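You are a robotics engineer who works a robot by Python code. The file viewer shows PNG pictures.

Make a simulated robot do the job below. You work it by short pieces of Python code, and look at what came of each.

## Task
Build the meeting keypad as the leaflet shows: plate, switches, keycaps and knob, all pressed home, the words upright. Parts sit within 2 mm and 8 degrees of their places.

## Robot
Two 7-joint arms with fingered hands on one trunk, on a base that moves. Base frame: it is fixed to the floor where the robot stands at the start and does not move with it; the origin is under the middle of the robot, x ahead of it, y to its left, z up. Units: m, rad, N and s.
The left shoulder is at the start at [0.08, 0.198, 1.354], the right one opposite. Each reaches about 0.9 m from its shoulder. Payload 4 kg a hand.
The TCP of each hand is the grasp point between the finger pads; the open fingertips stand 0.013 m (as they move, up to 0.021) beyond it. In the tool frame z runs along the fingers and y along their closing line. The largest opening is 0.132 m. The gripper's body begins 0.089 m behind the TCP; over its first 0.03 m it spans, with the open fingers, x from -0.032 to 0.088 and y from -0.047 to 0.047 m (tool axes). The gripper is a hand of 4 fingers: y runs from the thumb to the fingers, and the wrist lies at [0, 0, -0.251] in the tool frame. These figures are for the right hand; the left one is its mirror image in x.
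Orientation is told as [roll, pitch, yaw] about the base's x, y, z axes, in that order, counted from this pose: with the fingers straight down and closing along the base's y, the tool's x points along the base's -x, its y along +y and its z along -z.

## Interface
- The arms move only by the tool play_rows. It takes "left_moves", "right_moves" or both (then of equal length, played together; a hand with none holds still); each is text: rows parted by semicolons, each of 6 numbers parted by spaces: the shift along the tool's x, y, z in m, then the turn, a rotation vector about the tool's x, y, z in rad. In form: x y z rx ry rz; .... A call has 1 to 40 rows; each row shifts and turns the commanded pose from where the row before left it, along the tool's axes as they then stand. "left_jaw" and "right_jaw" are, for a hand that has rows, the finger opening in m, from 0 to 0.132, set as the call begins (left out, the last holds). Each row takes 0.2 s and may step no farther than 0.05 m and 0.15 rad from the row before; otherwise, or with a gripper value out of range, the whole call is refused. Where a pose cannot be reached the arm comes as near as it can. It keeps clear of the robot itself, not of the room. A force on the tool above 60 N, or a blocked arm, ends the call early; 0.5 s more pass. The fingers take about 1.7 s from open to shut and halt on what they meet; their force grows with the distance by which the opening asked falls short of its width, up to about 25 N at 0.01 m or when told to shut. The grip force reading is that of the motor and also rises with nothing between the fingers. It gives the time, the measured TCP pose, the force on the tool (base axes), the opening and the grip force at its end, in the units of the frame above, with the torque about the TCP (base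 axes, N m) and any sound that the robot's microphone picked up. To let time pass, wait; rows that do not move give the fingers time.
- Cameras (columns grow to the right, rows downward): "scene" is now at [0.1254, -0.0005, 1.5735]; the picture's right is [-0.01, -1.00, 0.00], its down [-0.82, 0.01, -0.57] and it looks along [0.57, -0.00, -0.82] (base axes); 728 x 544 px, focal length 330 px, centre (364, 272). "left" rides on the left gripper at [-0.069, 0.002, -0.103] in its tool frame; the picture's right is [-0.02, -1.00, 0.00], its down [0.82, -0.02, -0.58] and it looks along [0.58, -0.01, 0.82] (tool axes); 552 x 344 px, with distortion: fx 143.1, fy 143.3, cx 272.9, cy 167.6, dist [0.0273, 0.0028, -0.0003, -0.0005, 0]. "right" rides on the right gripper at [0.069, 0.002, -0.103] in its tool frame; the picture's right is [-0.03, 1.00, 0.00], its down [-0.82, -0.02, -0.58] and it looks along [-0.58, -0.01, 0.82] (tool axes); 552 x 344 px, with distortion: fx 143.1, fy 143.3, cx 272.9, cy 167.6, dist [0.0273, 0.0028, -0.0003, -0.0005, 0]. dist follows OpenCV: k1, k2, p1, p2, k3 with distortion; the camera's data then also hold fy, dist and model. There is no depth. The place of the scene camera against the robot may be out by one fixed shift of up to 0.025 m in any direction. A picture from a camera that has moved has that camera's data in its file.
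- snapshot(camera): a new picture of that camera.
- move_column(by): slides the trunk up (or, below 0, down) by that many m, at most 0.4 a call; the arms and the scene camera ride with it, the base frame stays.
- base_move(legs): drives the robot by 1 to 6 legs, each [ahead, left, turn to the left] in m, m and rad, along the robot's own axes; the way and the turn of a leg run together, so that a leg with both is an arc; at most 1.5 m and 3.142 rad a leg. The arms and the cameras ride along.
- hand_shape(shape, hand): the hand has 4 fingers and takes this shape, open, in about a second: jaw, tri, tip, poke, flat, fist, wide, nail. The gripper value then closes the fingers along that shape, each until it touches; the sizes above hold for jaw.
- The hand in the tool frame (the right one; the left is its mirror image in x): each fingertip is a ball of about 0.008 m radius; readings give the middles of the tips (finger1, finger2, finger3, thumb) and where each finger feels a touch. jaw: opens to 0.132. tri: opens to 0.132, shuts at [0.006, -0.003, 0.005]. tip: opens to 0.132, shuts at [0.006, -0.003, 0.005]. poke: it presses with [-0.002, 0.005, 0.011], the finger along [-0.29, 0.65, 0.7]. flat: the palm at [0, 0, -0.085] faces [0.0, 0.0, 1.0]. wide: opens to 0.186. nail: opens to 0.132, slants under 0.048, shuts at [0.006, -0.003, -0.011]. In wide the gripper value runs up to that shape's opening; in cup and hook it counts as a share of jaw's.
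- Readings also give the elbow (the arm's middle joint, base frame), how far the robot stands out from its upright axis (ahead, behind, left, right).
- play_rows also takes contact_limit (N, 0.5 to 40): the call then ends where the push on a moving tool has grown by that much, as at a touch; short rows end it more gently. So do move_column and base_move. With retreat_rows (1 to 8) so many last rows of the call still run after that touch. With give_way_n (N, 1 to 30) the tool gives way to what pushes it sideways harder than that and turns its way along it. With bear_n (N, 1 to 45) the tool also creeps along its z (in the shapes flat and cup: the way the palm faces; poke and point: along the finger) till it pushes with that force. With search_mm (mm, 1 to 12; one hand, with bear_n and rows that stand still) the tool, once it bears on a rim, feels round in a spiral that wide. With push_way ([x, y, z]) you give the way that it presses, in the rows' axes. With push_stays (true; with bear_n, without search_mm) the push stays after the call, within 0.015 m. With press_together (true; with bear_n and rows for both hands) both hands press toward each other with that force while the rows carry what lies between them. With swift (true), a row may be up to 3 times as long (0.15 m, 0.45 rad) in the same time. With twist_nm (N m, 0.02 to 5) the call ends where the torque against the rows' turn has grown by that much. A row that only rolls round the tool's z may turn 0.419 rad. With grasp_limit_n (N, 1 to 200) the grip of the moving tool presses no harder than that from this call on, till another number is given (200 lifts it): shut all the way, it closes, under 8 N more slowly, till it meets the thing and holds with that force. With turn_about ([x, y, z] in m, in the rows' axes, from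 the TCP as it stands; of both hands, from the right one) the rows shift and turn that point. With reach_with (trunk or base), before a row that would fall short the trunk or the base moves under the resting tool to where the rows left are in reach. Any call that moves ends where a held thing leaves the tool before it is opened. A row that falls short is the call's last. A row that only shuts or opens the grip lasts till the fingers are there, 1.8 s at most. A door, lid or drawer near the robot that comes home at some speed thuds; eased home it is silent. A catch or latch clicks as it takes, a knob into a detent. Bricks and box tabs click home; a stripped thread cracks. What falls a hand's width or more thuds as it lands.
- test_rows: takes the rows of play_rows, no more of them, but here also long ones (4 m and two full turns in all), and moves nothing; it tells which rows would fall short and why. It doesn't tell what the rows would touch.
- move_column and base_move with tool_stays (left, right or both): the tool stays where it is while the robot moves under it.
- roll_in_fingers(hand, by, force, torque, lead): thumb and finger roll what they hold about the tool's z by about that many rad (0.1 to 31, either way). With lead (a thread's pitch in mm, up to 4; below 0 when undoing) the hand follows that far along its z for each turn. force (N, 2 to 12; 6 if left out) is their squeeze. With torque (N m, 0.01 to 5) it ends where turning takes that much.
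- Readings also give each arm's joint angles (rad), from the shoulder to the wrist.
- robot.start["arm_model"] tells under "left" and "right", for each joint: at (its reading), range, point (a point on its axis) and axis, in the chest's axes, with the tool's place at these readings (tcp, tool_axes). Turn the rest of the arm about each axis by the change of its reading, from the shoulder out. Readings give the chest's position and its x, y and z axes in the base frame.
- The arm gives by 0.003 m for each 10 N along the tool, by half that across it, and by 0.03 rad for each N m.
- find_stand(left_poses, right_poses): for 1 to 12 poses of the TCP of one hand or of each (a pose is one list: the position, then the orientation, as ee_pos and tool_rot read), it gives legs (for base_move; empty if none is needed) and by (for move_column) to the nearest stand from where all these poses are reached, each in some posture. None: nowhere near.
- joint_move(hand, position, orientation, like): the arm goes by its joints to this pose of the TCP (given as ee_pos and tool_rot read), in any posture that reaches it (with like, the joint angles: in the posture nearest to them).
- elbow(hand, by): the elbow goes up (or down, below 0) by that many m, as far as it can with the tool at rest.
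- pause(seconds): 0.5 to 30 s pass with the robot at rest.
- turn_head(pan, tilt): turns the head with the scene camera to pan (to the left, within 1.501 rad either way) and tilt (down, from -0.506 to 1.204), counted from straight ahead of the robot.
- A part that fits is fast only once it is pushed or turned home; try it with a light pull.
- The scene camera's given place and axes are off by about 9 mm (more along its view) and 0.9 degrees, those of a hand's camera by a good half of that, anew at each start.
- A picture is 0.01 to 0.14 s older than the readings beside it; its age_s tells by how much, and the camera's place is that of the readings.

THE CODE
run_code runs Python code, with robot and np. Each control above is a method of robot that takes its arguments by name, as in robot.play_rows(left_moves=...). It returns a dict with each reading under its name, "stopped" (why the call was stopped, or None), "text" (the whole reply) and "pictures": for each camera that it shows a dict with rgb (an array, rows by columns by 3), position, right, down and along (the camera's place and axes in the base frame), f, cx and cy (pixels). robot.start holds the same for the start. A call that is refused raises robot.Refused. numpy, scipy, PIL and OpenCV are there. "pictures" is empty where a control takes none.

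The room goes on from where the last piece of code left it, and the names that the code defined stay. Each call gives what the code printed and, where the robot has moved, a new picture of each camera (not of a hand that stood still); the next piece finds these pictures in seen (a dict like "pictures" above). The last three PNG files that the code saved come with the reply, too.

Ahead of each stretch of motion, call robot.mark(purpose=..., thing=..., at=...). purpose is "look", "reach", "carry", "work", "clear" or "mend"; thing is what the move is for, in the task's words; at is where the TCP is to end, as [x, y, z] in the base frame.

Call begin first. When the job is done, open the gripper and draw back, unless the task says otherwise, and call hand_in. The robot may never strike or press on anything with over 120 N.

Request:
begin()

```text
The code runs in /workdir/runs/start0.
time: 0.0
left_ee_pos: [0.3941, 0.2368, 1.0092]
left_tool_rot: [0.001, -0.002, 0.0]
left_force: [-0.1, 0.7, 0.7]
left_wrist_torque: [0.0, 0.01, -0.01]
left_width: 0.1318
left_finger_force: 0.0
left_shape: jaw
left_fingertips: [[-0.018, 0.0742, 0.0048], [0.0179, 0.0742, 0.0052], [0.0176, -0.074, 0.0049], [-0.0183, -0.0749, 0.0043]]
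left_joint angles: [0.12, -0.817, 1.66, 1.199, 1.223, -2.786, 2.674]
left_elbow: [0.1085, 0.2031, 1.154]
right_ee_pos: [0.3653, -0.1321, 1.009]
right_tool_rot: [0.001, 0.0, 0.0]
right_force: [-0.1, 0.7, 0.1]
right_wrist_torque: [0.03, 0.01, -0.02]
right_width: 0.1319
right_finger_force: 0.0
right_shape: jaw
right_fingertips: [[0.0177, 0.074, 0.0051], [-0.0181, 0.0737, 0.0046], [-0.0181, -0.0738, 0.0049], [0.0175, -0.0736, 0.0048]]
right_joint angles: [-0.229, -0.908, 1.634, 1.335, 1.847, 2.861, 0.504]
right_elbow: [0.084, -0.195, 1.1489]
trunk travel left (down, up): [-0.763, 0.077]
robot x, y, heading: [0.002, 0.0018, -0.004]
stands out: [0.489, 0.275, 0.319, 0.292]
chest position: [0.0012, 0.0002, 1.3538]
chest axes: [[1.0, 0.0, -0.001], [0.0, 1.0, -0.0001], [0.001, 0.0001, 1.0]]
head pan, tilt: [-0.009, 0.96]
at 0 s; pictures: scene, right, left
```

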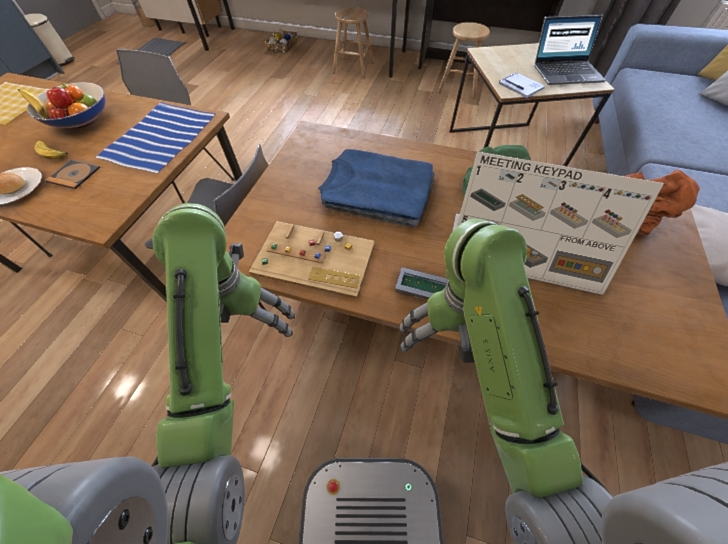

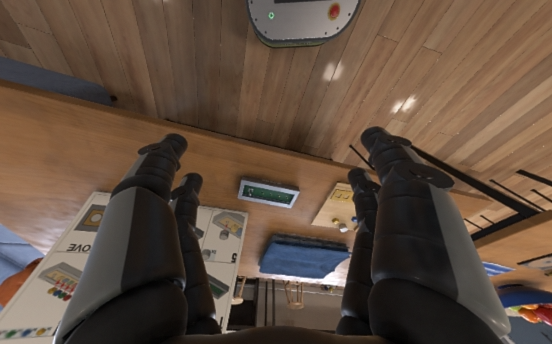

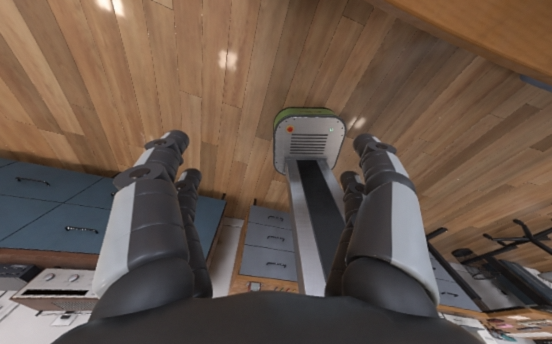

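```python
from PIL import Image
import cv2
print(robot.start.keys())
P=robot.start['pictures']
for k,v in P.items():
    print(k,{a:b for a,b in v.items() if a!='rgb'})
def crop(p,box,s,name):
    im=Image.fromarray(p['rgb'] if isinstance(p,dict) else p).crop(box)
    im=im.resize((int(im.width*s),int(im.height*s)),Image.LANCZOS); im.save(name)
crop(P['scene'],(440,140,680,310),5,'a.png')
crop(P['scene'],(235,205,465,310),5,'b.png')
print(robot.start['arm_model'])
```

```text
dict_keys(['stopped', 'text', 'time', 'left_ee_pos', 'left_tool_rot', 'left_force', 'left_wrist_torque', 'left_width', 'left_finger_force', 'left_shape', 'left_fingertips', 'left_joint angles', 'left_elbow', 'right_ee_pos', 'right_tool_rot', 'right_force', 'right_wrist_torque', 'right_width', 'right_finger_force', 'right_shape', 'right_fingertips', 'right_joint angles', 'right_elbow', 'trunk travel left (down, up)', 'robot x, y, heading', 'stands out', 'chest position', 'chest axes', 'head pan, tilt', 'pictures', 'arm_model'])
scene {'position': array([ 1.2540e-01, -5.0000e-04,  1.5735e+00]), 'right': array([-8.2e-03, -1.0e+00,  1.0e-04]), 'down': array([-0.8192,  0.0066, -0.5735]), 'along': array([ 0.5734, -0.0048, -0.8192]), 'f': 330.5, 'cx': 364.0, 'cy': 272.0, 'age_s': 0.023}
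right {'position': array([ 0.2956, -0.13  ,  1.1115]), 'right': array([2.490e-02, 9.997e-01, 7.000e-04]), 'down': array([ 0.816 , -0.0207,  0.5776]), 'along': array([ 0.5775, -0.0138, -0.8162]), 'f': 143.1, 'cx': 272.9, 'cy': 167.6, 'fy': 143.3, 'dist': array([ 0.0273,  0.0028, -0.0003, -0.0005,  0.    ]), 'model': 'radial', 'age_s': 0.051}
left {'position': array([0.464 , 0.2381, 1.1111]), 'right': array([ 2.490e-02, -9.997e-01, -6.000e-04]), 'down': array([-0.8165, -0.0208,  0.577 ]), 'along': array([-0.5769, -0.0139, -0.8168]), 'f': 143.1, 'cx': 272.9, 'cy': 167.6, 'fy': 143.3, 'dist': array([ 0.0273,  0.0028, -0.0003, -0.0005,  0.    ]), 'model': 'radial', 'age_s': 0.023}
{'left': {'at': [0.1206, -0.81734, 1.65998, 1.19922, 1.22382, -2.78502, 2.67402], 'range': [[-1.8675, 1.8675], [-1.15192, 2.16421], [-0.45379, 1.65806], [0.03491, 2.56563], [-2.86234, 2.86234], [-2.86234, 2.86234], [-3.00197, 3.00197]], 'point': [[0.0785, 0.1973, 0.1003], [0.0786, 0.1973, 0.0002], [-0.0428, 0.1826, -0.1148], [0.1055, 0.2006, -0.1995], [0.2081, 0.213, -0.1872], [0.3915, 0.2353, -0.0928], [0.3917, 0.2354, -0.1628]], 'axis': [[-0.001, -0.0001, 1.0], [0.1203, -0.9927, 0.0], [0.1203, -0.9927, 0.0], [0.1203, -0.9927, 0.0], [-0.8841, -0.1071, -0.4548], [-0.7745, -0.3905, 0.4977], [-0.0024, -0.0014, 1.0]], 'slides': [False, False, False, False, False, False, False], 'tcp': [0.3921, 0.2356, -0.3442], 'tool_axes': [[-1.0, 0.0007, -0.0024], [0.0007, 1.0, 0.0014], [0.0024, 0.0014, -1.0]]}, 'right': {'at': [-0.22864, -0.90757, 1.6338, 1.33448, 1.84708, 2.8599, 0.5051], 'range': [[-1.8675, 1.8675], [-1.15192, 2.16421], [-0.45379, 1.65806], [0.03491, 2.56563], [-2.86234, 2.86234], [-2.86234, 2.86234], [-3.00197, 3.00197]], 'point': [[0.0785, -0.1977, 0.1002], [0.0786, -0.1977, 0.0002], [-0.0501, -0.2277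, -0.1034], [0.0848, -0.1963, -0.2048], [0.1852, -0.1729, -0.1906], [0.3634, -0.1315, -0.0928], [0.3635, -0.1314, -0.1628]], 'axis': [[0.001, 0.0001, -1.0], [0.2266, -0.974, 0.0001], [0.2266, -0.974, 0.0001], [0.2266, -0.974, 0.0001], [0.8589, 0.1999, 0.4715], [0.7586, 0.419, -0.4989], [0.0015, 0.0004, -1.0]], 'slides': [False, False, False, False, False, False, False], 'tcp': [0.3638, -0.1314, -0.3441], 'tool_axes': [[-1.0, 0.0002, -0.0015], [0.0002, 1.0, 0.0004], [0.0015, 0.0004, -1.0]]}}
at 0 s; pictures: a.png, b.png
```

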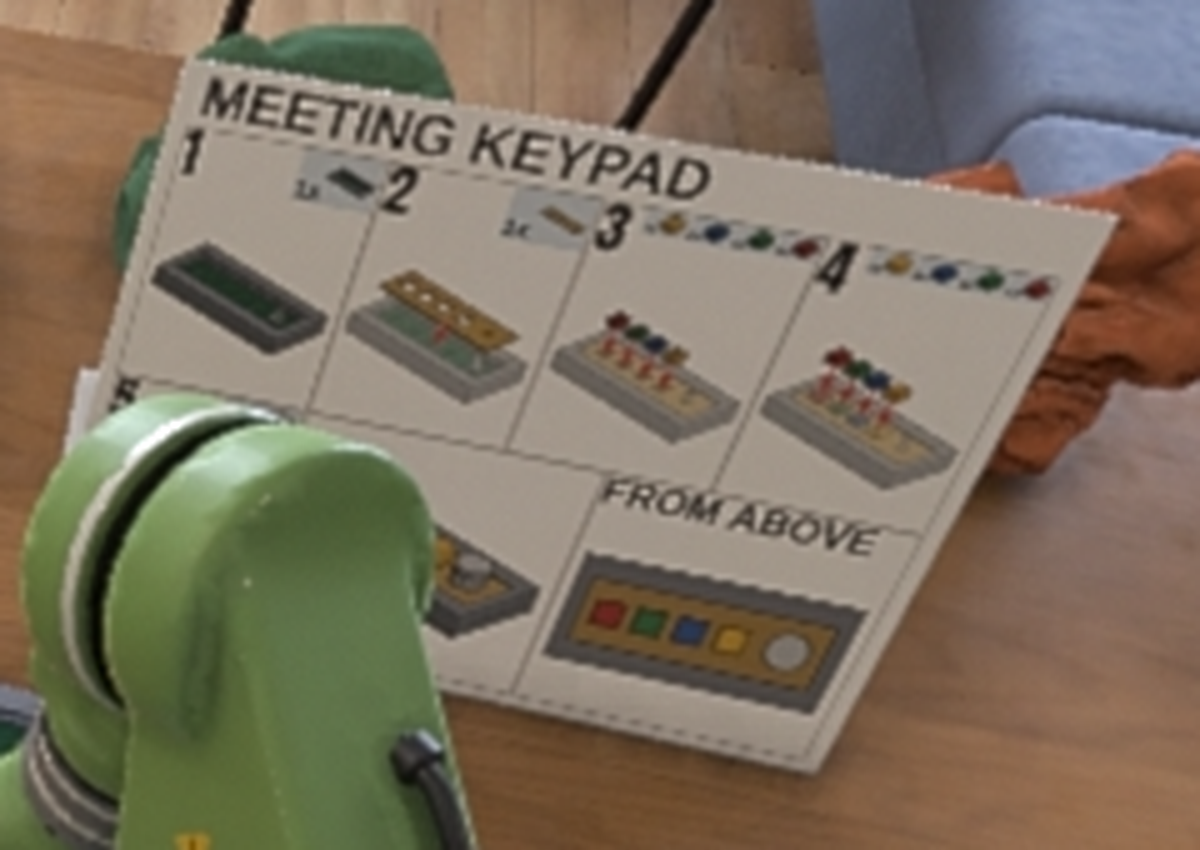

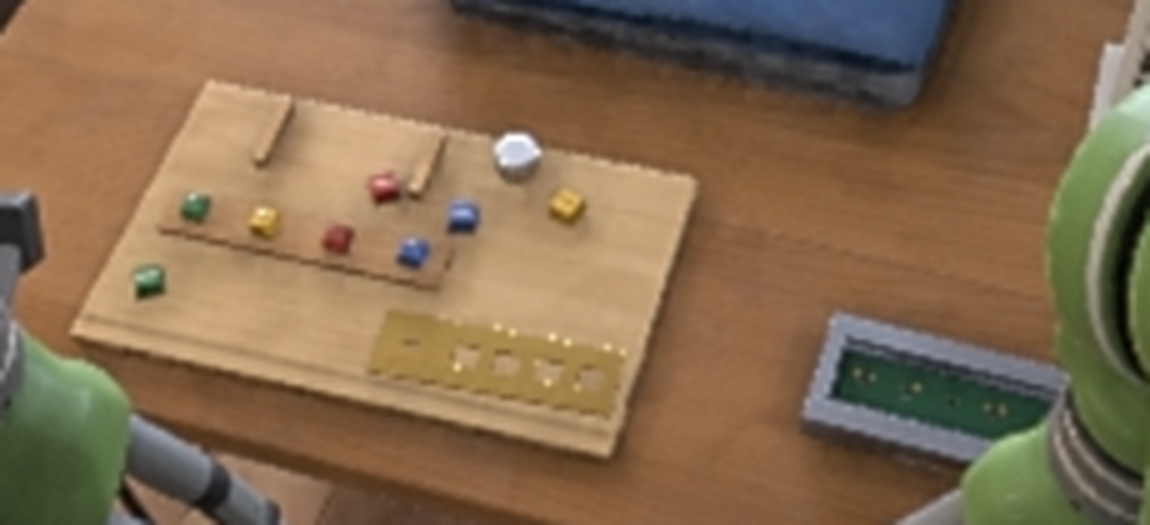

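```python
from scipy.spatial.transform import Rotation as Rot
np.set_printoptions(precision=4,suppress=True,linewidth=160)
def camK(p):
    K=np.array([[p['f'],0,p['cx']],[0,p.get('fy',p['f']),p['cy']],[0,0,1.]])
    return K,np.array(p.get('dist',np.zeros(5)),float)
def camR(p): return np.array([p['right'],p['down'],p['along']],float).T
def ray(p,u,v):
    K,d=camK(p)
    x=cv2.undistortPointsIter(np.array([[[u,v]]],float),K,d,None,None,(3,50,1e-10))[0,0]
    r=camR(p)@np.array([x[0],x[1],1.]); return r/np.linalg.norm(r)
def onz(p,u,v,z):
    r=ray(p,u,v); o=np.array(p['position']); return o+r*(z-o[2])/r[2]
def proj(p,X):
    K,d=camK(p); X=np.atleast_2d(X)
    c=(X-np.array(p['position']))@camR(p)
    return cv2.projectPoints(c.reshape(-1,1,3),np.zeros(3),np.zeros(3),K,d)[0].reshape(-1,2)
def tri(obs):
    A=np.zeros((3,3));b=np.zeros(3)
    for p,u,v in obs:
        r=ray(p,u,v);M=np.eye(3)-np.outer(r,r);A+=M;b+=M@np.array(p['position'])
    X=np.linalg.solve(A,b)
    return X,[proj(p,X)[0]-[u,v] for p,u,v in obs]
crop(P['right'],(220,160,380,260),7,'a.png')
crop(P['right'],(0,180,260,344),4,'b.png')
```

```text
at 0 s; pictures: a.png, b.png
```

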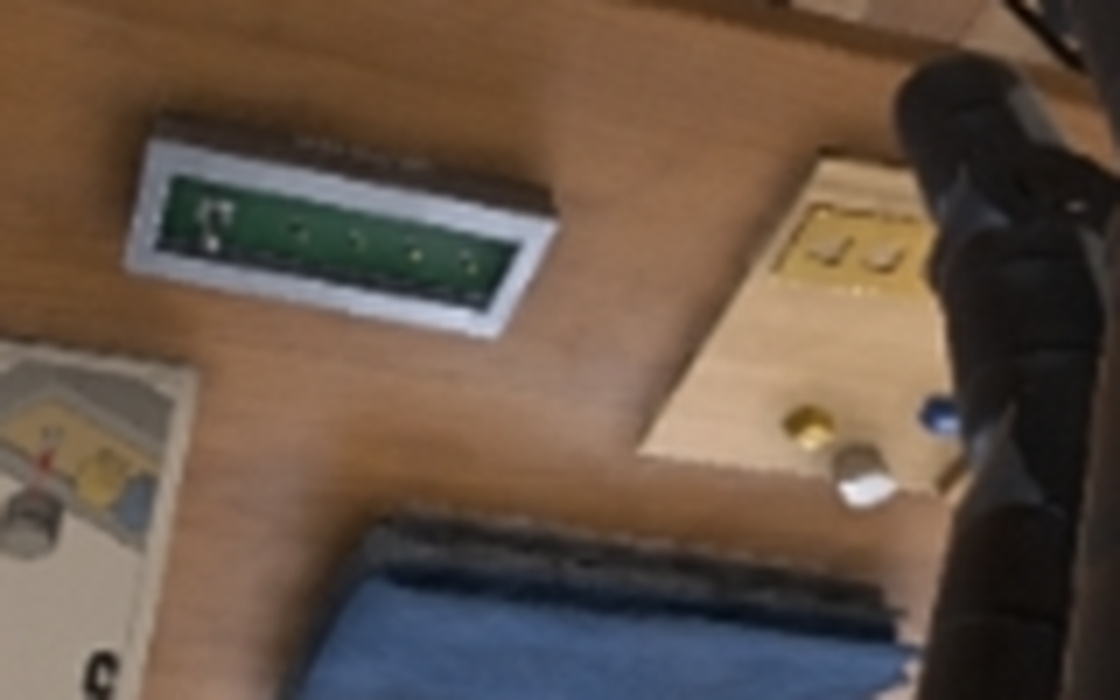

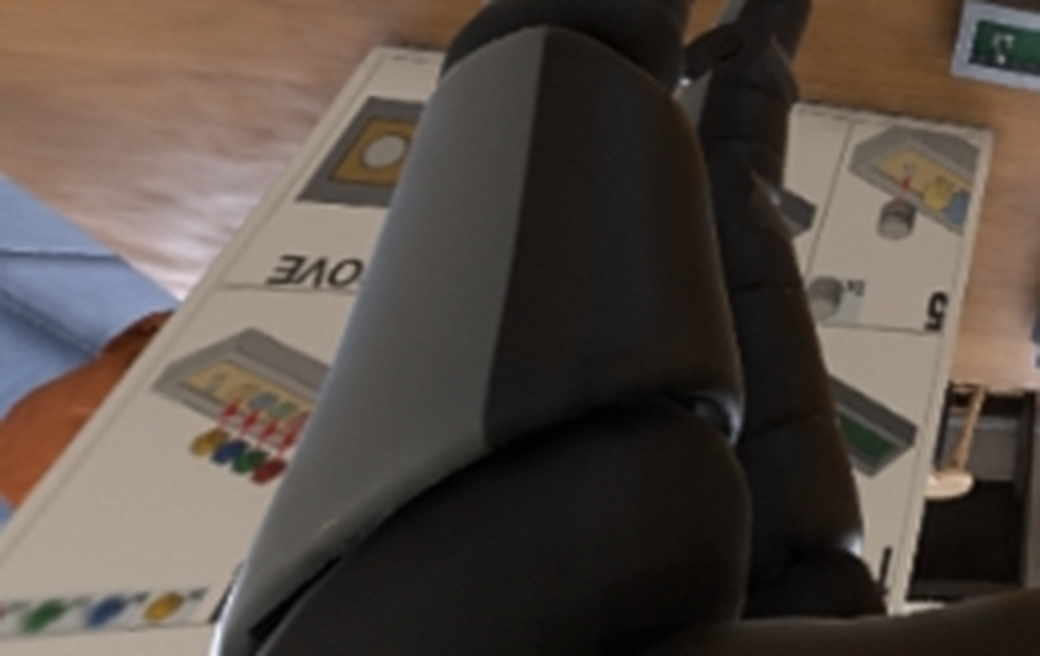

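```python
S=P['scene'];Rr=P['right']
def s(x,y): return (S,235+x/5-0.5,205+y/5-0.5)
def r(x,y): return (Rr,220+x/7-0.5,160+y/7-0.5)
for n,a,b in [('tray far right',s(697,180),r(640,452)),('tray near right',s(613,452),r(820,155)),('knob top',s(516,150),r(865,490)),('yellow cap',s(567,203),r(808,428)),('case far left',s(835,313),r(497,337)),('case near left',s(803,412),r(558,218))]:
    print(n,*tri([a,b]))
```

```text
tray far right [ 0.7444 -0.0231  0.8308] [array([-3.9014,  3.6228]), array([-3.2086,  3.2888])]
tray near right [0.5497 0.0193 0.8424] [array([-2.2689,  5.2771]), array([-2.405 ,  5.2646])]
knob top [0.7513 0.08   0.8481] [array([-3.4205,  4.1498]), array([-2.8861,  3.7367])]
yellow cap [0.7198 0.0505 0.8372] [array([-3.5068,  4.3753]), array([-2.9893,  3.9532])]
case far left [ 0.6443 -0.0965  0.8396] [array([-3.7957,  3.1192]), array([-3.3718,  3.0409])]
case near left [ 0.5748 -0.0759  0.8439] [array([-3.443 ,  4.3139]), array([-3.2905,  4.2913])]
at 0 s; pictures: none, as the robot has not moved
```

```python
R0=np.diag([-1.,1,-1])
def toolR(rpy): return Rot.from_euler('xyz',rpy).as_matrix()@R0
def pose(rd,h): return np.array(rd[h+'_ee_pos'],float),toolR(rd[h+'_tool_rot'])
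def tips(rd,h):
    p,R=pose(rd,h); return p+np.array(rd[h+'_fingertips'])@R.T
from PIL import ImageDraw
def view(p,box,s,name,pts=None,lines=None,grid=0,rot=0,gamma=1.0):
    a=p['rgb'] if isinstance(p,dict) else p
    if gamma!=1: a=(255*(a/255.)**gamma).astype(np.uint8)
    im=Image.fromarray(a).crop(box)
    im=im.resize((int(im.width*s),int(im.height*s)),Image.BICUBIC); d=ImageDraw.Draw(im)
    f=lambda q:((q[0]+0.5-box[0])*s,(q[1]+0.5-box[1])*s)
    if grid:
        for u in range((box[0]//grid+1)*grid,box[2],grid):
            x=f((u,0))[0]; d.line([(x,0),(x,8)],fill='white'); d.text((x+2,8),str(u),fill='white')
        for v in range((box[1]//grid+1)*grid,box[3],grid):
            y=f((0,v))[1]; d.line([(0,y),(8,y)],fill='white'); d.text((10,y-4),str(v),fill='white')
    if pts is not None:
        for q in pts:
            x,y=f(q); d.line([(x-4,y),(x+4,y)],fill='magenta'); d.line([(x,y-4),(x,y+4)],fill='magenta')
    if lines is not None:
        for L in lines: d.line([f(q) for q in L],fill='magenta')
    if rot: im=im.rotate(rot,expand=True)
    if name: im.save(name)
    return im
st=robot.start
T=np.vstack([tips(st,'left'),tips(st,'right')])
print(proj(S,T))
view(S,(240,280,460,370),5,'a.png',proj(S,T),grid=10)
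view(Rr,(120,110,440,220),4,'b.png',proj(Rr,tips(st,'right')),grid=10,gamma=0.7)
for n,(u,v) in dict(e1=(255,283),e2=(400,327),e3=(720,413),leafBL=(447,265),leafBR=(603,294),trayNL=(249,271),trayFL=(277,221),trayFR=(374,241),trayNR=(357,296)).items(): print(n,onz(S,u,v,0.82))
```

```text
[[199.0639 321.1264]
 [193.7516 338.8675]
 [274.3127 338.0735]
 [277.4855 320.3285]
 [394.9876 352.2092]
 [393.9765 333.6503]
 [473.1341 333.1577]
 [476.9449 351.4343]]
e1 [0.6187 0.2918 0.82  ]
e2 [ 0.4847 -0.0933  0.82  ]
e3 [ 0.2777 -0.7649  0.82  ]
leafBL [ 0.675  -0.2396  0.82  ]
leafBR [ 0.5762 -0.6399  0.82  ]
trayNL [0.6588 0.3158 0.82  ]
trayFL [0.8492 0.2649 0.82  ]
trayFR [ 0.7653 -0.0356  0.82  ]
trayNR [0.5754 0.0143 0.82  ]
at 0 s; pictures: a.png, b.png
```

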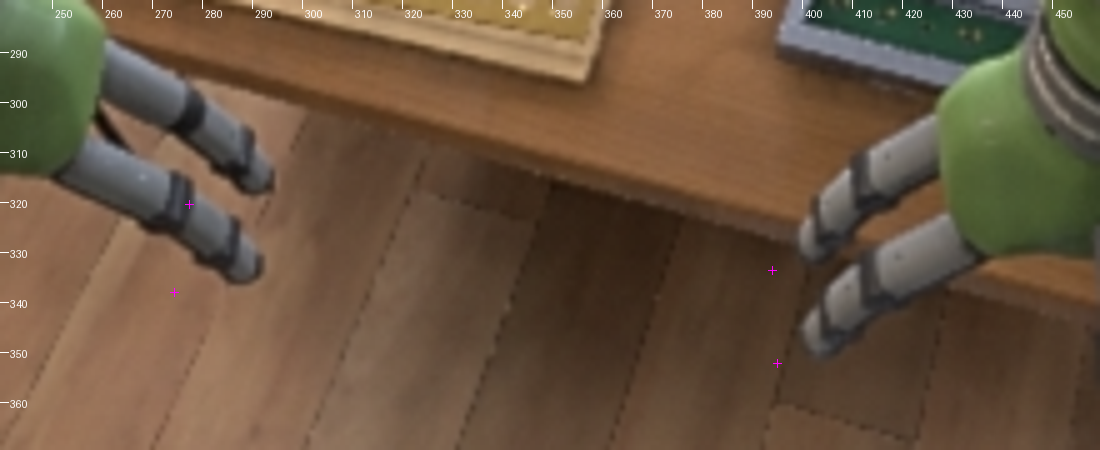

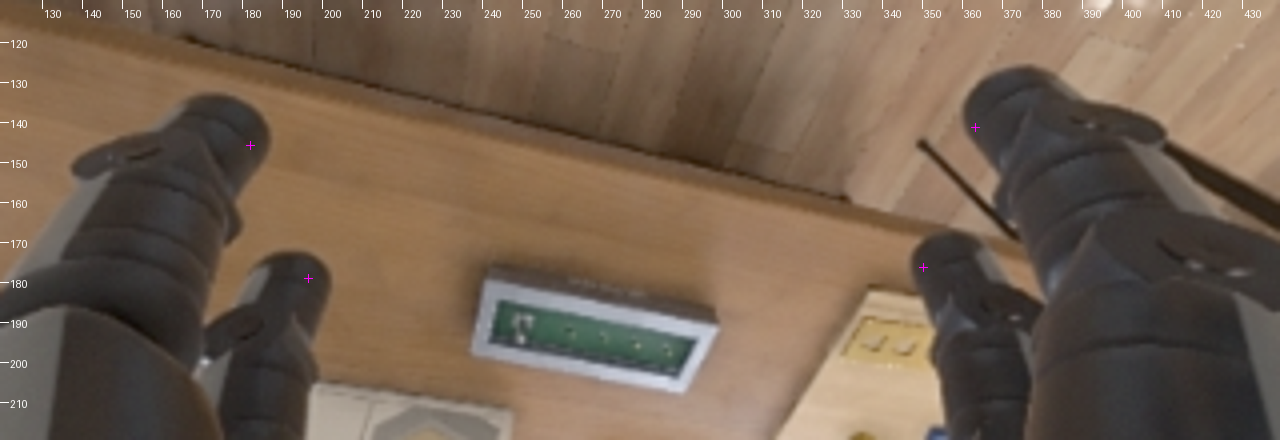

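```python
LOG=[]   # pictures with tool poses
def brief(rd,h='right'):
    print('t',rd['time'],'stopped',rd['stopped'],'| pos',np.round(rd[h+'_ee_pos'],4),'rot',np.round(rd[h+'_tool_rot'],3),'F',rd[h+'_force'],'T',rd[h+'_wrist_torque'],'w',rd[h+'_width'],'grip',rd[h+'_finger_force'])
    for l in rd['text'].split('\n'):
        if not any(l.startswith(k) for k in ['time','left_','right_','trunk','robot x','stands','chest','head']): print('   ',l)
robot.mark(purpose='reach',thing='plate',at=[0.58,0.09,1.009])
rd=robot.base_move(legs=[[0.221,0.352,-0.28]])
print(rd['text'])
```

```text
time: 3.2
left_ee_pos: [0.7131, 0.4327, 1.0082]
left_tool_rot: [-0.001, 0.002, -0.284]
left_force: [-0.2, -0.5, 0.0]
left_wrist_torque: [-0.02, 0.01, 0.02]
left_width: 0.1318
left_finger_force: 0.0
left_shape: jaw
left_fingertips: [[-0.018, 0.0742, 0.0048], [0.0179, 0.0742, 0.0052], [0.0176, -0.074, 0.0049], [-0.0183, -0.0749, 0.0043]]
left_joint angles: [0.12, -0.817, 1.663, 1.196, 1.225, -2.786, 2.674]
left_elbow: [0.4289, 0.4764, 1.1554]
right_ee_pos: [0.583, 0.0879, 1.008]
right_tool_rot: [0.002, 0.002, -0.284]
right_force: [0.6, -0.1, 0.4]
right_wrist_torque: [0.03, 0.0, -0.01]
right_width: 0.1319
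right_finger_force: 0.0
right_shape: jaw
right_fingertips: [[0.0177, 0.074, 0.0051], [-0.0181, 0.0737, 0.0046], [-0.0181, -0.0738, 0.0049], [0.0175, -0.0736, 0.0048]]
right_joint angles: [-0.229, -0.906, 1.635, 1.33, 1.847, 2.861, 0.504]
right_elbow: [0.2948, 0.1021, 1.1493]
trunk travel left (down, up): [-0.763, 0.077]
robot x, y, heading: [0.2686, 0.3176, -0.28]
stands out: [0.489, 0.275, 0.32, 0.292]
chest position: [0.2695, 0.3161, 1.3538]
chest axes: [[0.9602, -0.2792, -0.0013], [0.2792, 0.9602, -0.0006], [0.0014, 0.0002, 1.0]]
head pan, tilt: [-0.009, 0.96]
at 3 s; pictures: scene, right, left
```

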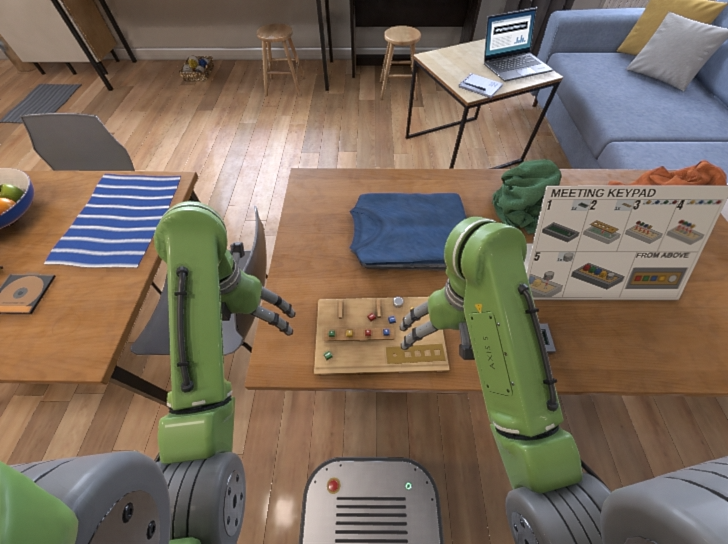

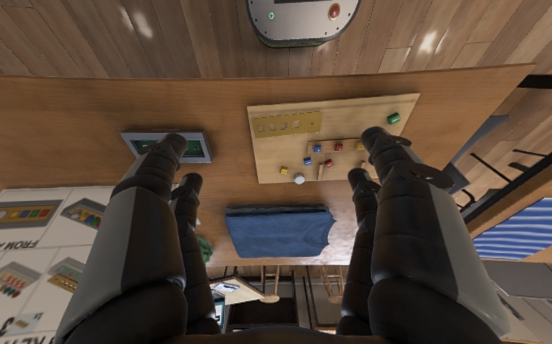

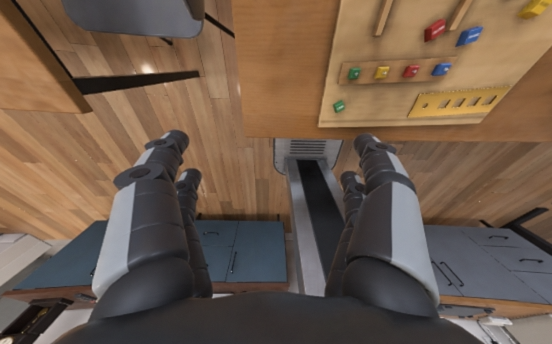

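```python
V1=dict(seen); rd1=rd
view(V1['scene'],(520,178,728,305),6,'a.png')
view(V1['right'],(240,85,430,195),6,'b.png',grid=10)
view(V1['left'],(310,0,552,135),5,'c.png',grid=10)
```

```text
at 3 s; pictures: a.png, b.png, c.png
```

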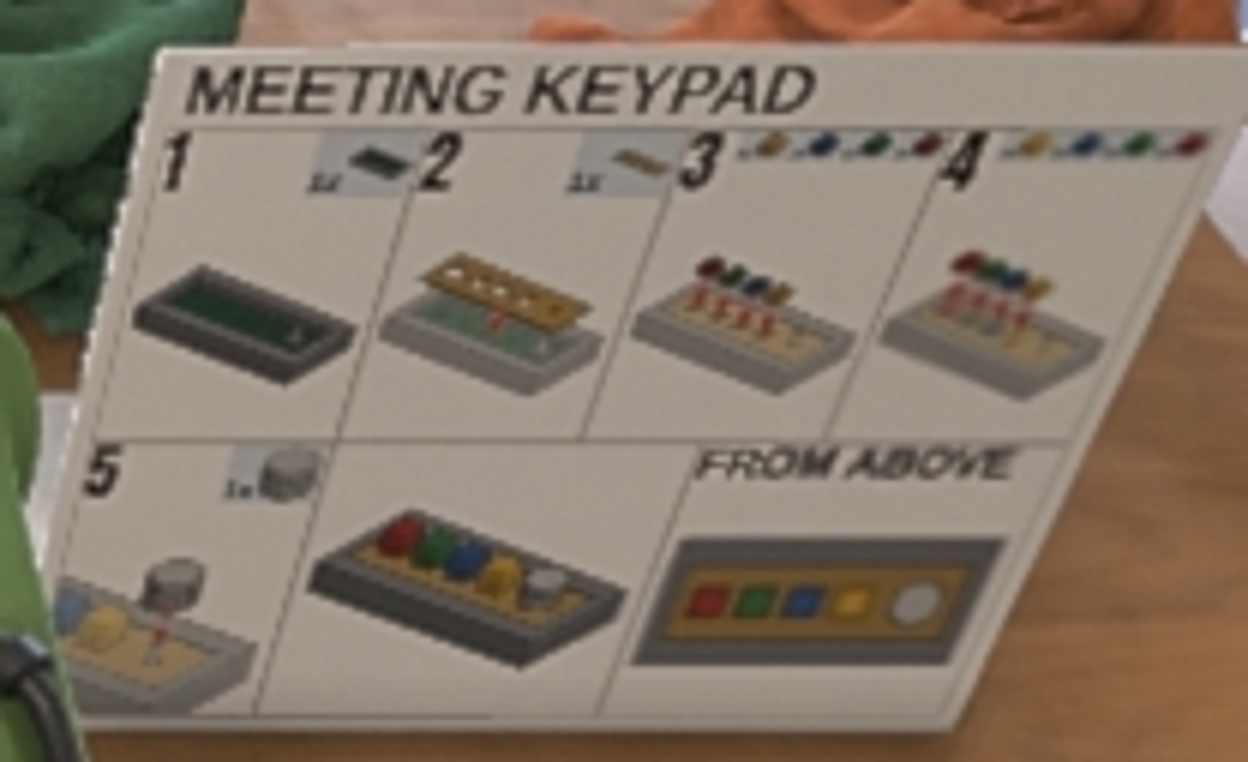

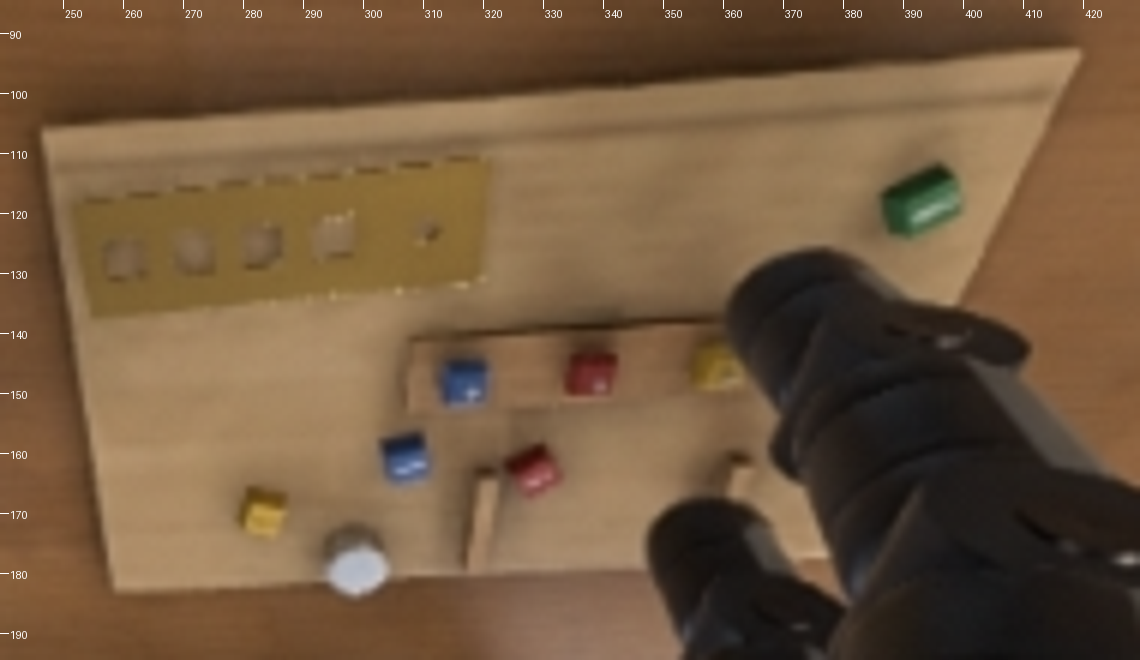

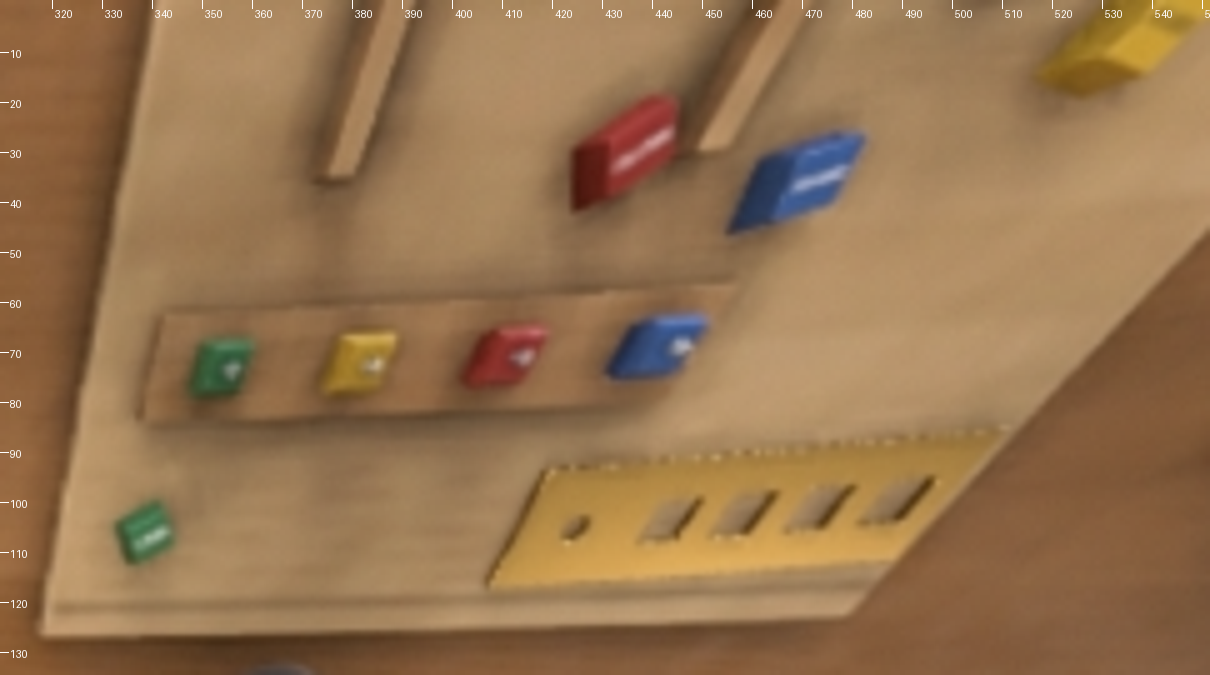

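```python
H=-0.28
RT=Rot.from_euler('z',H).as_matrix()   # table frame -> base
def toT(X): return np.asarray(X)@RT
def frT(X): return np.asarray(X)@RT.T
L1=V1['left'];R1=V1['right'];S1=V1['scene']
def rr(x,y): return (R1,240+x/6-0.5,85+y/6-0.5)
def ll(x,y): return (L1,310+x/5-0.5,y/5-0.5)
for n,o in [('plate NL',[rr(488,157),ll(487,587)]),('plate FL',[rr(488,283),ll(546,471)]),('plate FR',[rr(91,319),ll(1018,428)]),('plate NR',[rr(75,201),ll(888,561)]),
  ('round',[rr(427,233),ll(575,529)]),('tray NL',[rr(1081,47),ll(40,636)]),('tray NR',[rr(42,129),ll(849,616)]),('blue stem',[rr(470,393),ll(684,345)]),('red stem',[rr(598,383),ll(525,357)]),
  ('tray NR/0',[rr(42,129),r(820,155)]),('tray FR/0',[rr(114,591),r(640,452)]),('knob/0',[rr(357,570),r(865,490)])]:
    X,e=tri(o);print(n,toT(X),np.round(e,1).tolist())
view(R1,(110,120,230,175),9,'a.png',grid=10)
view(S1,(300,285,470,385),7,'b.png',grid=10)
print('TCP',toT(rd['right_ee_pos']),toT(rd['left_ee_pos']),toT(rd['chest position']))
```

```text
plate NL [0.5486 0.3406 0.8055] [[-1.3, 2.5], [-2.6, 2.3]]
plate FL [0.5912 0.3471 0.8093] [[-1.0, 2.0], [-2.9, 2.4]]
plate FR [0.6019 0.1997 0.8065] [[-0.6, 1.8], [-4.9, 2.5]]
plate NR [0.5585 0.1984 0.8046] [[-0.6, 2.1], [-3.8, 2.0]]
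round [0.5719 0.3229 0.8083] [[-0.9, 1.8], [-2.5, 2.0]]
tray NL [0.5249 0.5162 0.8048] [[-3.5, 3.2], [-1.4, 2.6]]
tray NR [0.5359 0.1893 0.801 ] [[-0.7, 2.4], [-3.7, 2.0]]
blue stem [0.6279 0.3424 0.8252] [[-0.8, 1.8], [-4.1, 3.1]]
red stem [0.6253 0.3887 0.8256] [[-1.0, 2.0], [-3.6, 3.2]]
tray NR/0 [0.5289 0.1932 0.8096] [[0.1, -0.3], [-0.1, 0.2]]
tray FR/0 [0.7253 0.2    0.8146] [[0.1, -0.4], [-0.1, 0.3]]
knob/0 [0.7056 0.3071 0.8282] [[0.0, -0.1], [-0.0, 0.1]]
TCP [0.536  0.2456 1.008 ] [0.5657 0.6129 1.0082] [0.1716 0.3783 1.3538]
at 3 s; pictures: a.png, b.png
```

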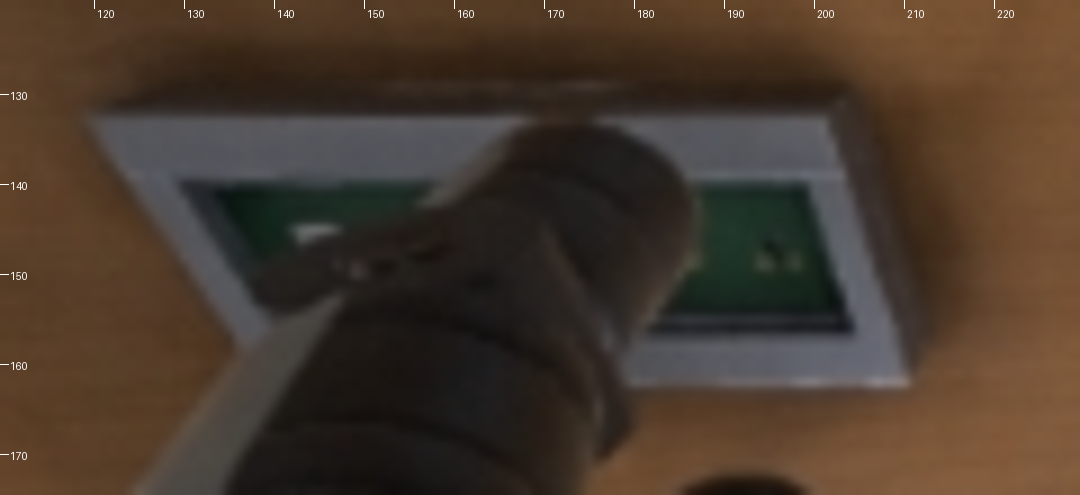

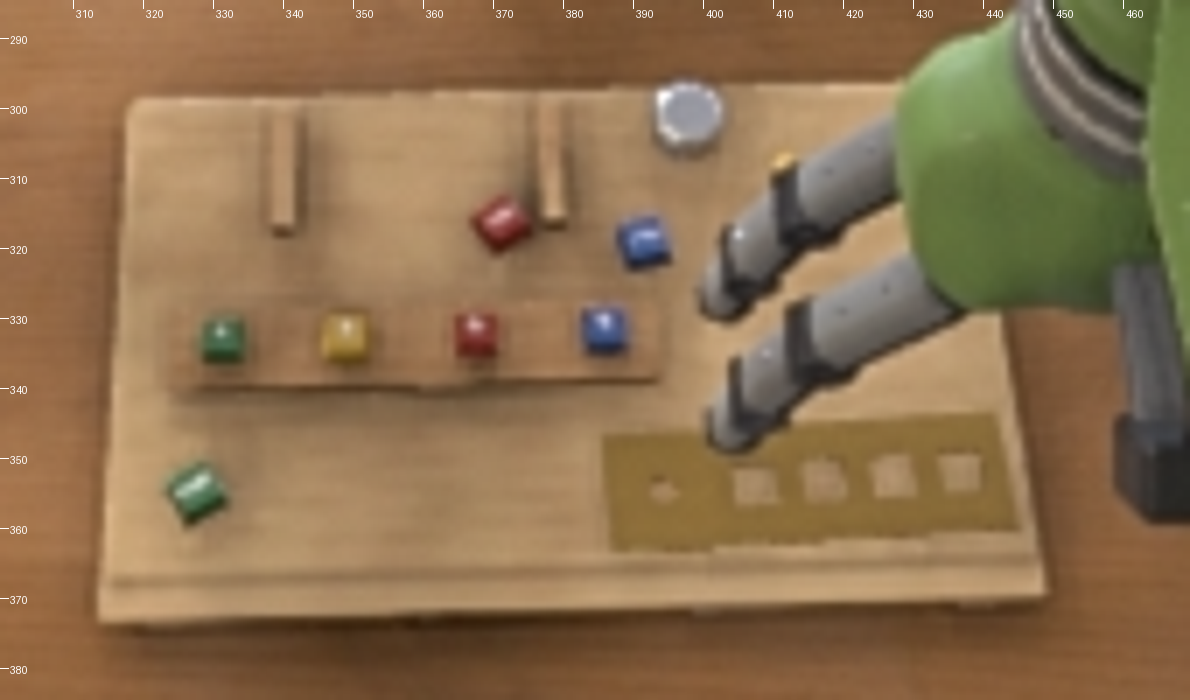

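```python
def Rpsi(psi): return toolR([0,0,H+psi])
def psi_of(R):
    y=RT.T@R[:,1]; return np.arctan2(-y[0],y[1])
STATE={'rd':rd}
def cur(h='right'): return pose(STATE['rd'],h)
def curT(h='right'):
    p,R=cur(h); return np.r_[toT(p),psi_of(R)]
def fmt(rows): return '; '.join(' '.join('%.5f'%v for v in r) for r in rows)
def rows_from(poses,h='right'):
    p,R=cur(h); rows=[]
    for q,Q in poses:
        rows.append(np.r_[R.T@(q-p),Rot.from_matrix(R.T@Q).as_rotvec()]); p,R=q,Q
    return rows
def path(wps,h='right',step=0.035,rstep=0.13,smooth=True,nmin=1,level=True):
    """wps: list of (a,l,z,psi) in table frame; psi is taken unwrapped from the present one."""
    p,R=cur(h); c=curT(h)
    W=np.array([c]+[list(w) for w in wps],float)
    W[0,3]+=2*np.pi*np.round((W[1,3]-W[0,3])/(2*np.pi)) if abs(W[1,3]-W[0,3])>1.75*np.pi else 0
    cost=np.array([max(np.linalg.norm(d[:3])/step,abs(d[3])/rstep,1e-6) for d in np.diff(W,axis=0)])
    s=np.r_[0,np.cumsum(cost)]; tot=s[-1]
    if smooth and tot>2.5:
        n=int(np.ceil(tot+1.0)); w=np.ones(n); w[0]=w[-1]=0.5
    else:
        n=max(nmin,int(np.ceil(tot))); w=np.ones(n)
    t=np.cumsum(w)/w.sum()*tot
    Wn=np.array([np.interp(t,s,W[:,i]) for i in range(4)]).T
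    tilt=Rot.from_matrix(Rpsi(c[3]).T@R).as_rotvec()
    out=[]
    for w_,tt in zip(Wn,t):
        k=(1-tt/tot) if level else 1
        out.append((frT(w_[:3]),Rpsi(w_[3])@Rot.from_rotvec(tilt*k).as_matrix()))
    return rows_from(out,h)
def play(rows,h='right',jaw=None,show=True,**kw):
    a={h+'_moves':fmt(rows)}
    if jaw is not None: a[h+'_jaw']=jaw
    rd=robot.play_rows(**a,**kw); STATE['rd']=rd
    if show: rep(rd,h)
    return rd
def rep(rd,h='right'):
    p,R=pose(rd,h); ps=psi_of(R)
    print('t %.1f'%rd['time'],'stop:',rd['stopped'],'| T',np.round(toT(p),4),'psi %.2f'%np.degrees(ps),'tilt',np.round(rd[h+'_tool_rot'][:2],3),'F',np.round(toT(rd[h+'_force']),1),'Tq',np.round(toT(rd[h+'_wrist_torque']),2),'w',rd[h+'_width'],'grip',rd[h+'_finger_force'])
    for l in rd['text'].split('\n'):
        if l.strip() and not any(l.startswith(k) for k in ['time','left_','right_','trunk','robot x','stands','chest','head']): print('   ',l)
def test(rows,h='right'):
    t=robot.test_rows(**{h+'_moves':fmt(rows)}); print(t['text'] if isinstance(t,dict) else t)
VIEWS={}
def keep(name,cam='right'):
    x=robot.snapshot(camera=cam); p=dict(x['pictures'][cam]); p['rd']=STATE['rd']; VIEWS[name]=p; return p
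VIEWS['r0']=dict(Rr,rd=st); VIEWS['r1']=dict(R1,rd=rd1); VIEWS['l1']=dict(L1,rd=rd1)
rows=path([(0.578,0.268,0.885,-np.pi/2+0.04)])
print(len(rows)); test(rows)
```

```text
13
every row is in reach
right fingertips at the last pose, as now bent (base frame): [[0.704, 0.097, 0.882], [0.696, 0.062, 0.882], [0.552, 0.097, 0.882], [0.561, 0.132, 0.882]]
at 3 s; pictures: scene
```

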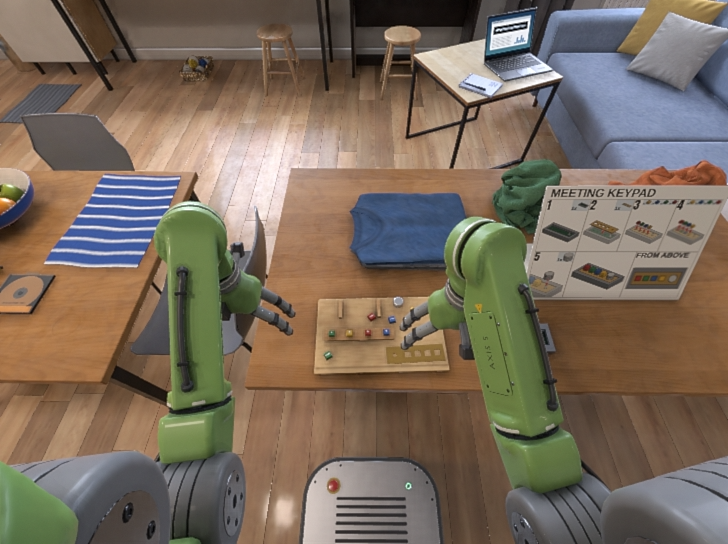

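```python
robot.mark(purpose='reach',thing='plate',at=frT([0.578,0.268,0.885]).tolist())
rd=robot.hand_shape(shape='nail',hand='right'); STATE['rd']=rd; print(rd['right_fingertips'],rd['right_width'])
rd=play(path([(0.56,0.258,0.935,-0.8)]),jaw=0.06)
keep('r2')
rd=play(path([(0.578,0.268,0.875,-np.pi/2+0.04)]),jaw=0.048)
keep('r3')
print(rd['right_fingertips'],rd['right_joint angles'])
view(VIEWS['r2'],(0,0,552,344),2.5,'a.png',proj(VIEWS['r2'],tips(VIEWS['r2']['rd'],'right')),grid=20)
view(VIEWS['r3'],(0,0,552,344),2.5,'b.png',proj(VIEWS['r3'],tips(VIEWS['r3']['rd'],'right')),grid=20)
```

```text
[[0.0177, 0.074, 0.0051], [-0.0181, 0.0737, 0.0046], [-0.0181, -0.0738, 0.0049], [0.0175, -0.0736, 0.0048]] 0.1319
t 6.2 stop: None | T [0.5603 0.2591 0.935 ] psi -45.89 tilt [0.003 0.003] F [ 0.6 -0.3 -0.5] Tq [-0.01  0.01  0.01] w 0.0597 grip 0.1
    right joints allow a turn about the tool's z of: [1.571, -4.712]
t 8.1 stop: None | T [0.5778 0.2659 0.8746] psi -87.55 tilt [-0.004 -0.006] F [-0.4  0.1  0.6] Tq [-0.03  0.04  0.02] w 0.0486 grip 0.1
    right joints allow a turn about the tool's z of: [0.698, -5.585]
[[0.0181, 0.032, -0.011], [-0.0184, 0.0317, -0.0114], [-0.0177, -0.0315, -0.0107], [0.0188, -0.0324, -0.0103]] [-0.267, -0.374, 0.785, 1.496, 2.183, 2.461, 2.407]
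at 8 s; pictures: scene, right, a.png, b.png
```

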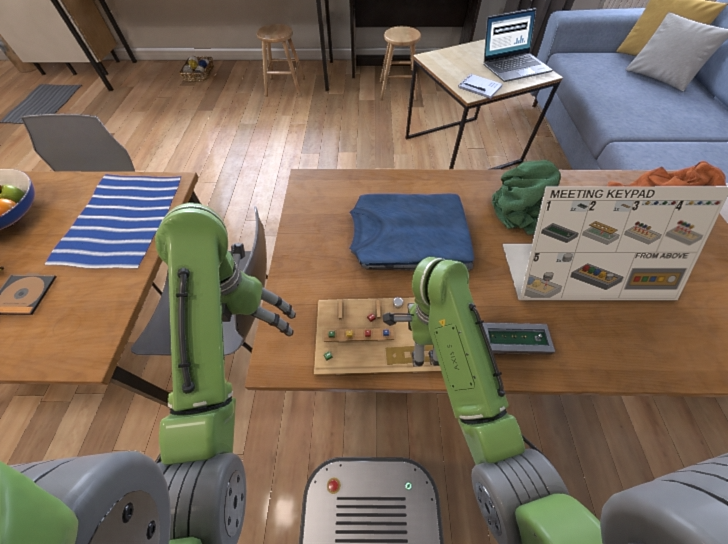

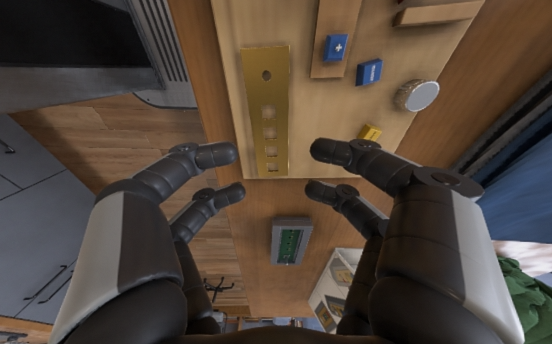

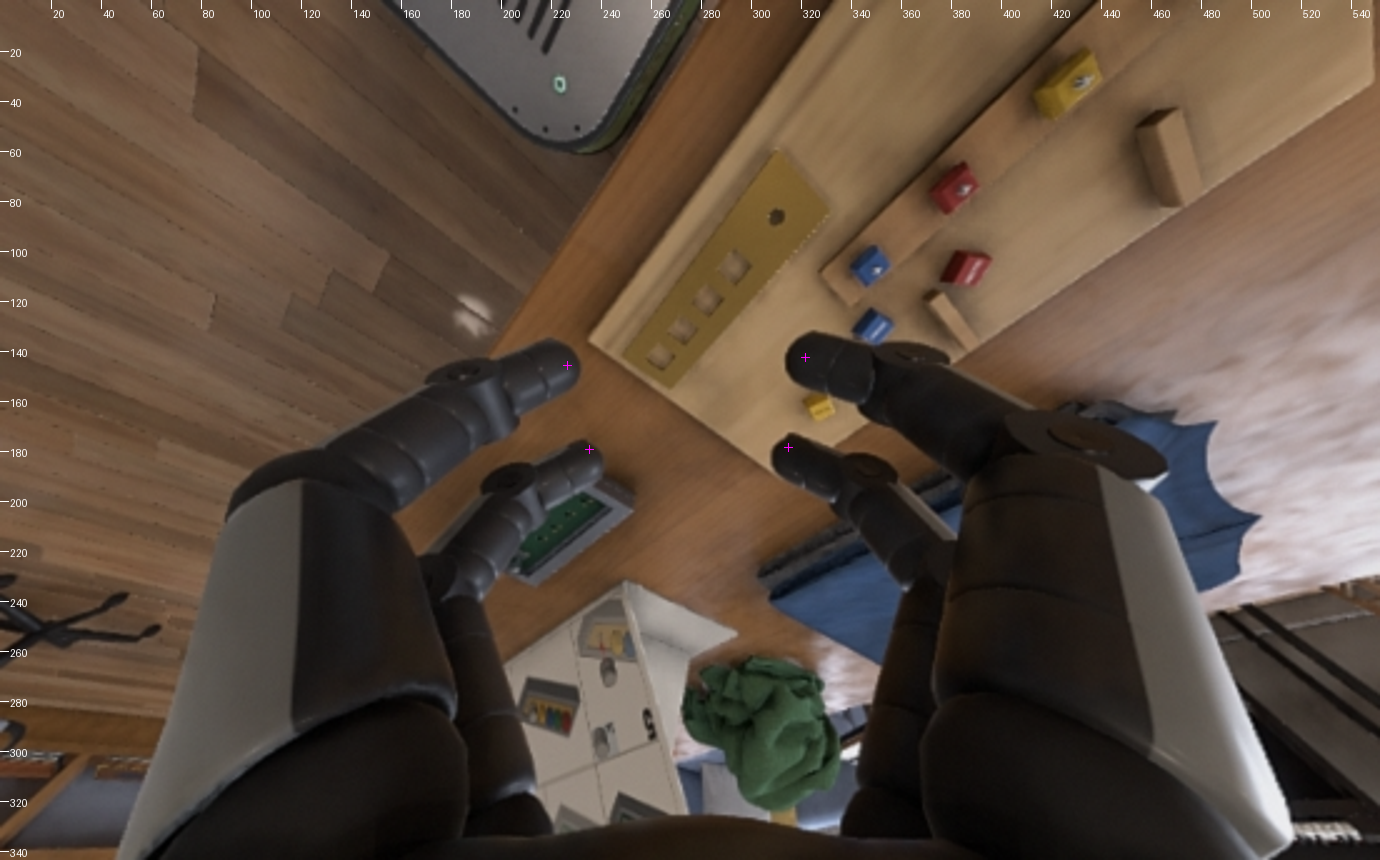

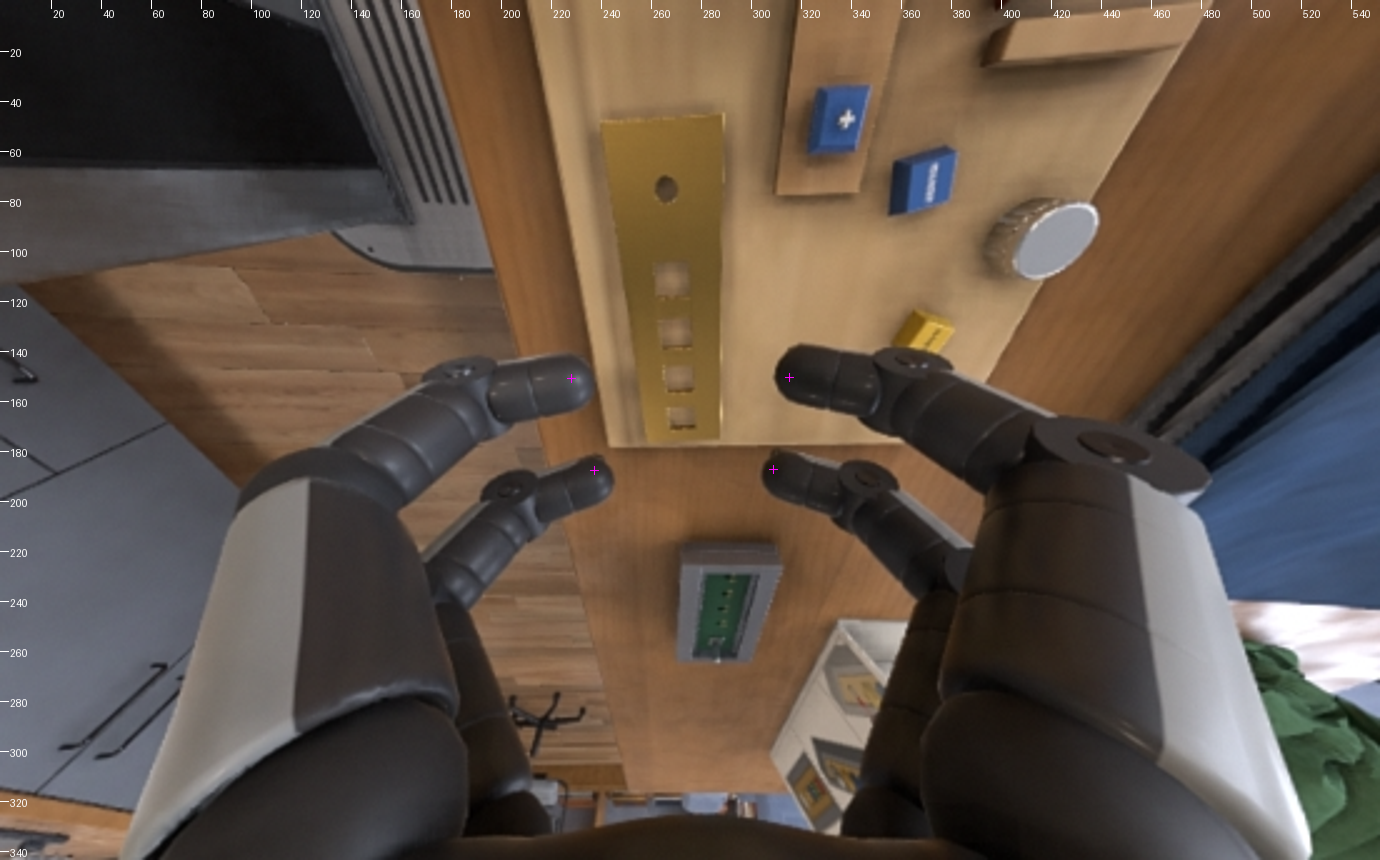

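```python
view(VIEWS['r3'],(200,30,340,190),7,'a.png',grid=10)
view(VIEWS['r2'],(225,45,375,175),7,'b.png',grid=10)
view(VIEWS['r3'],(305,20,450,150),8,'c.png',grid=10)
```

```text
at 8 s; pictures: a.png, b.png, c.png
```

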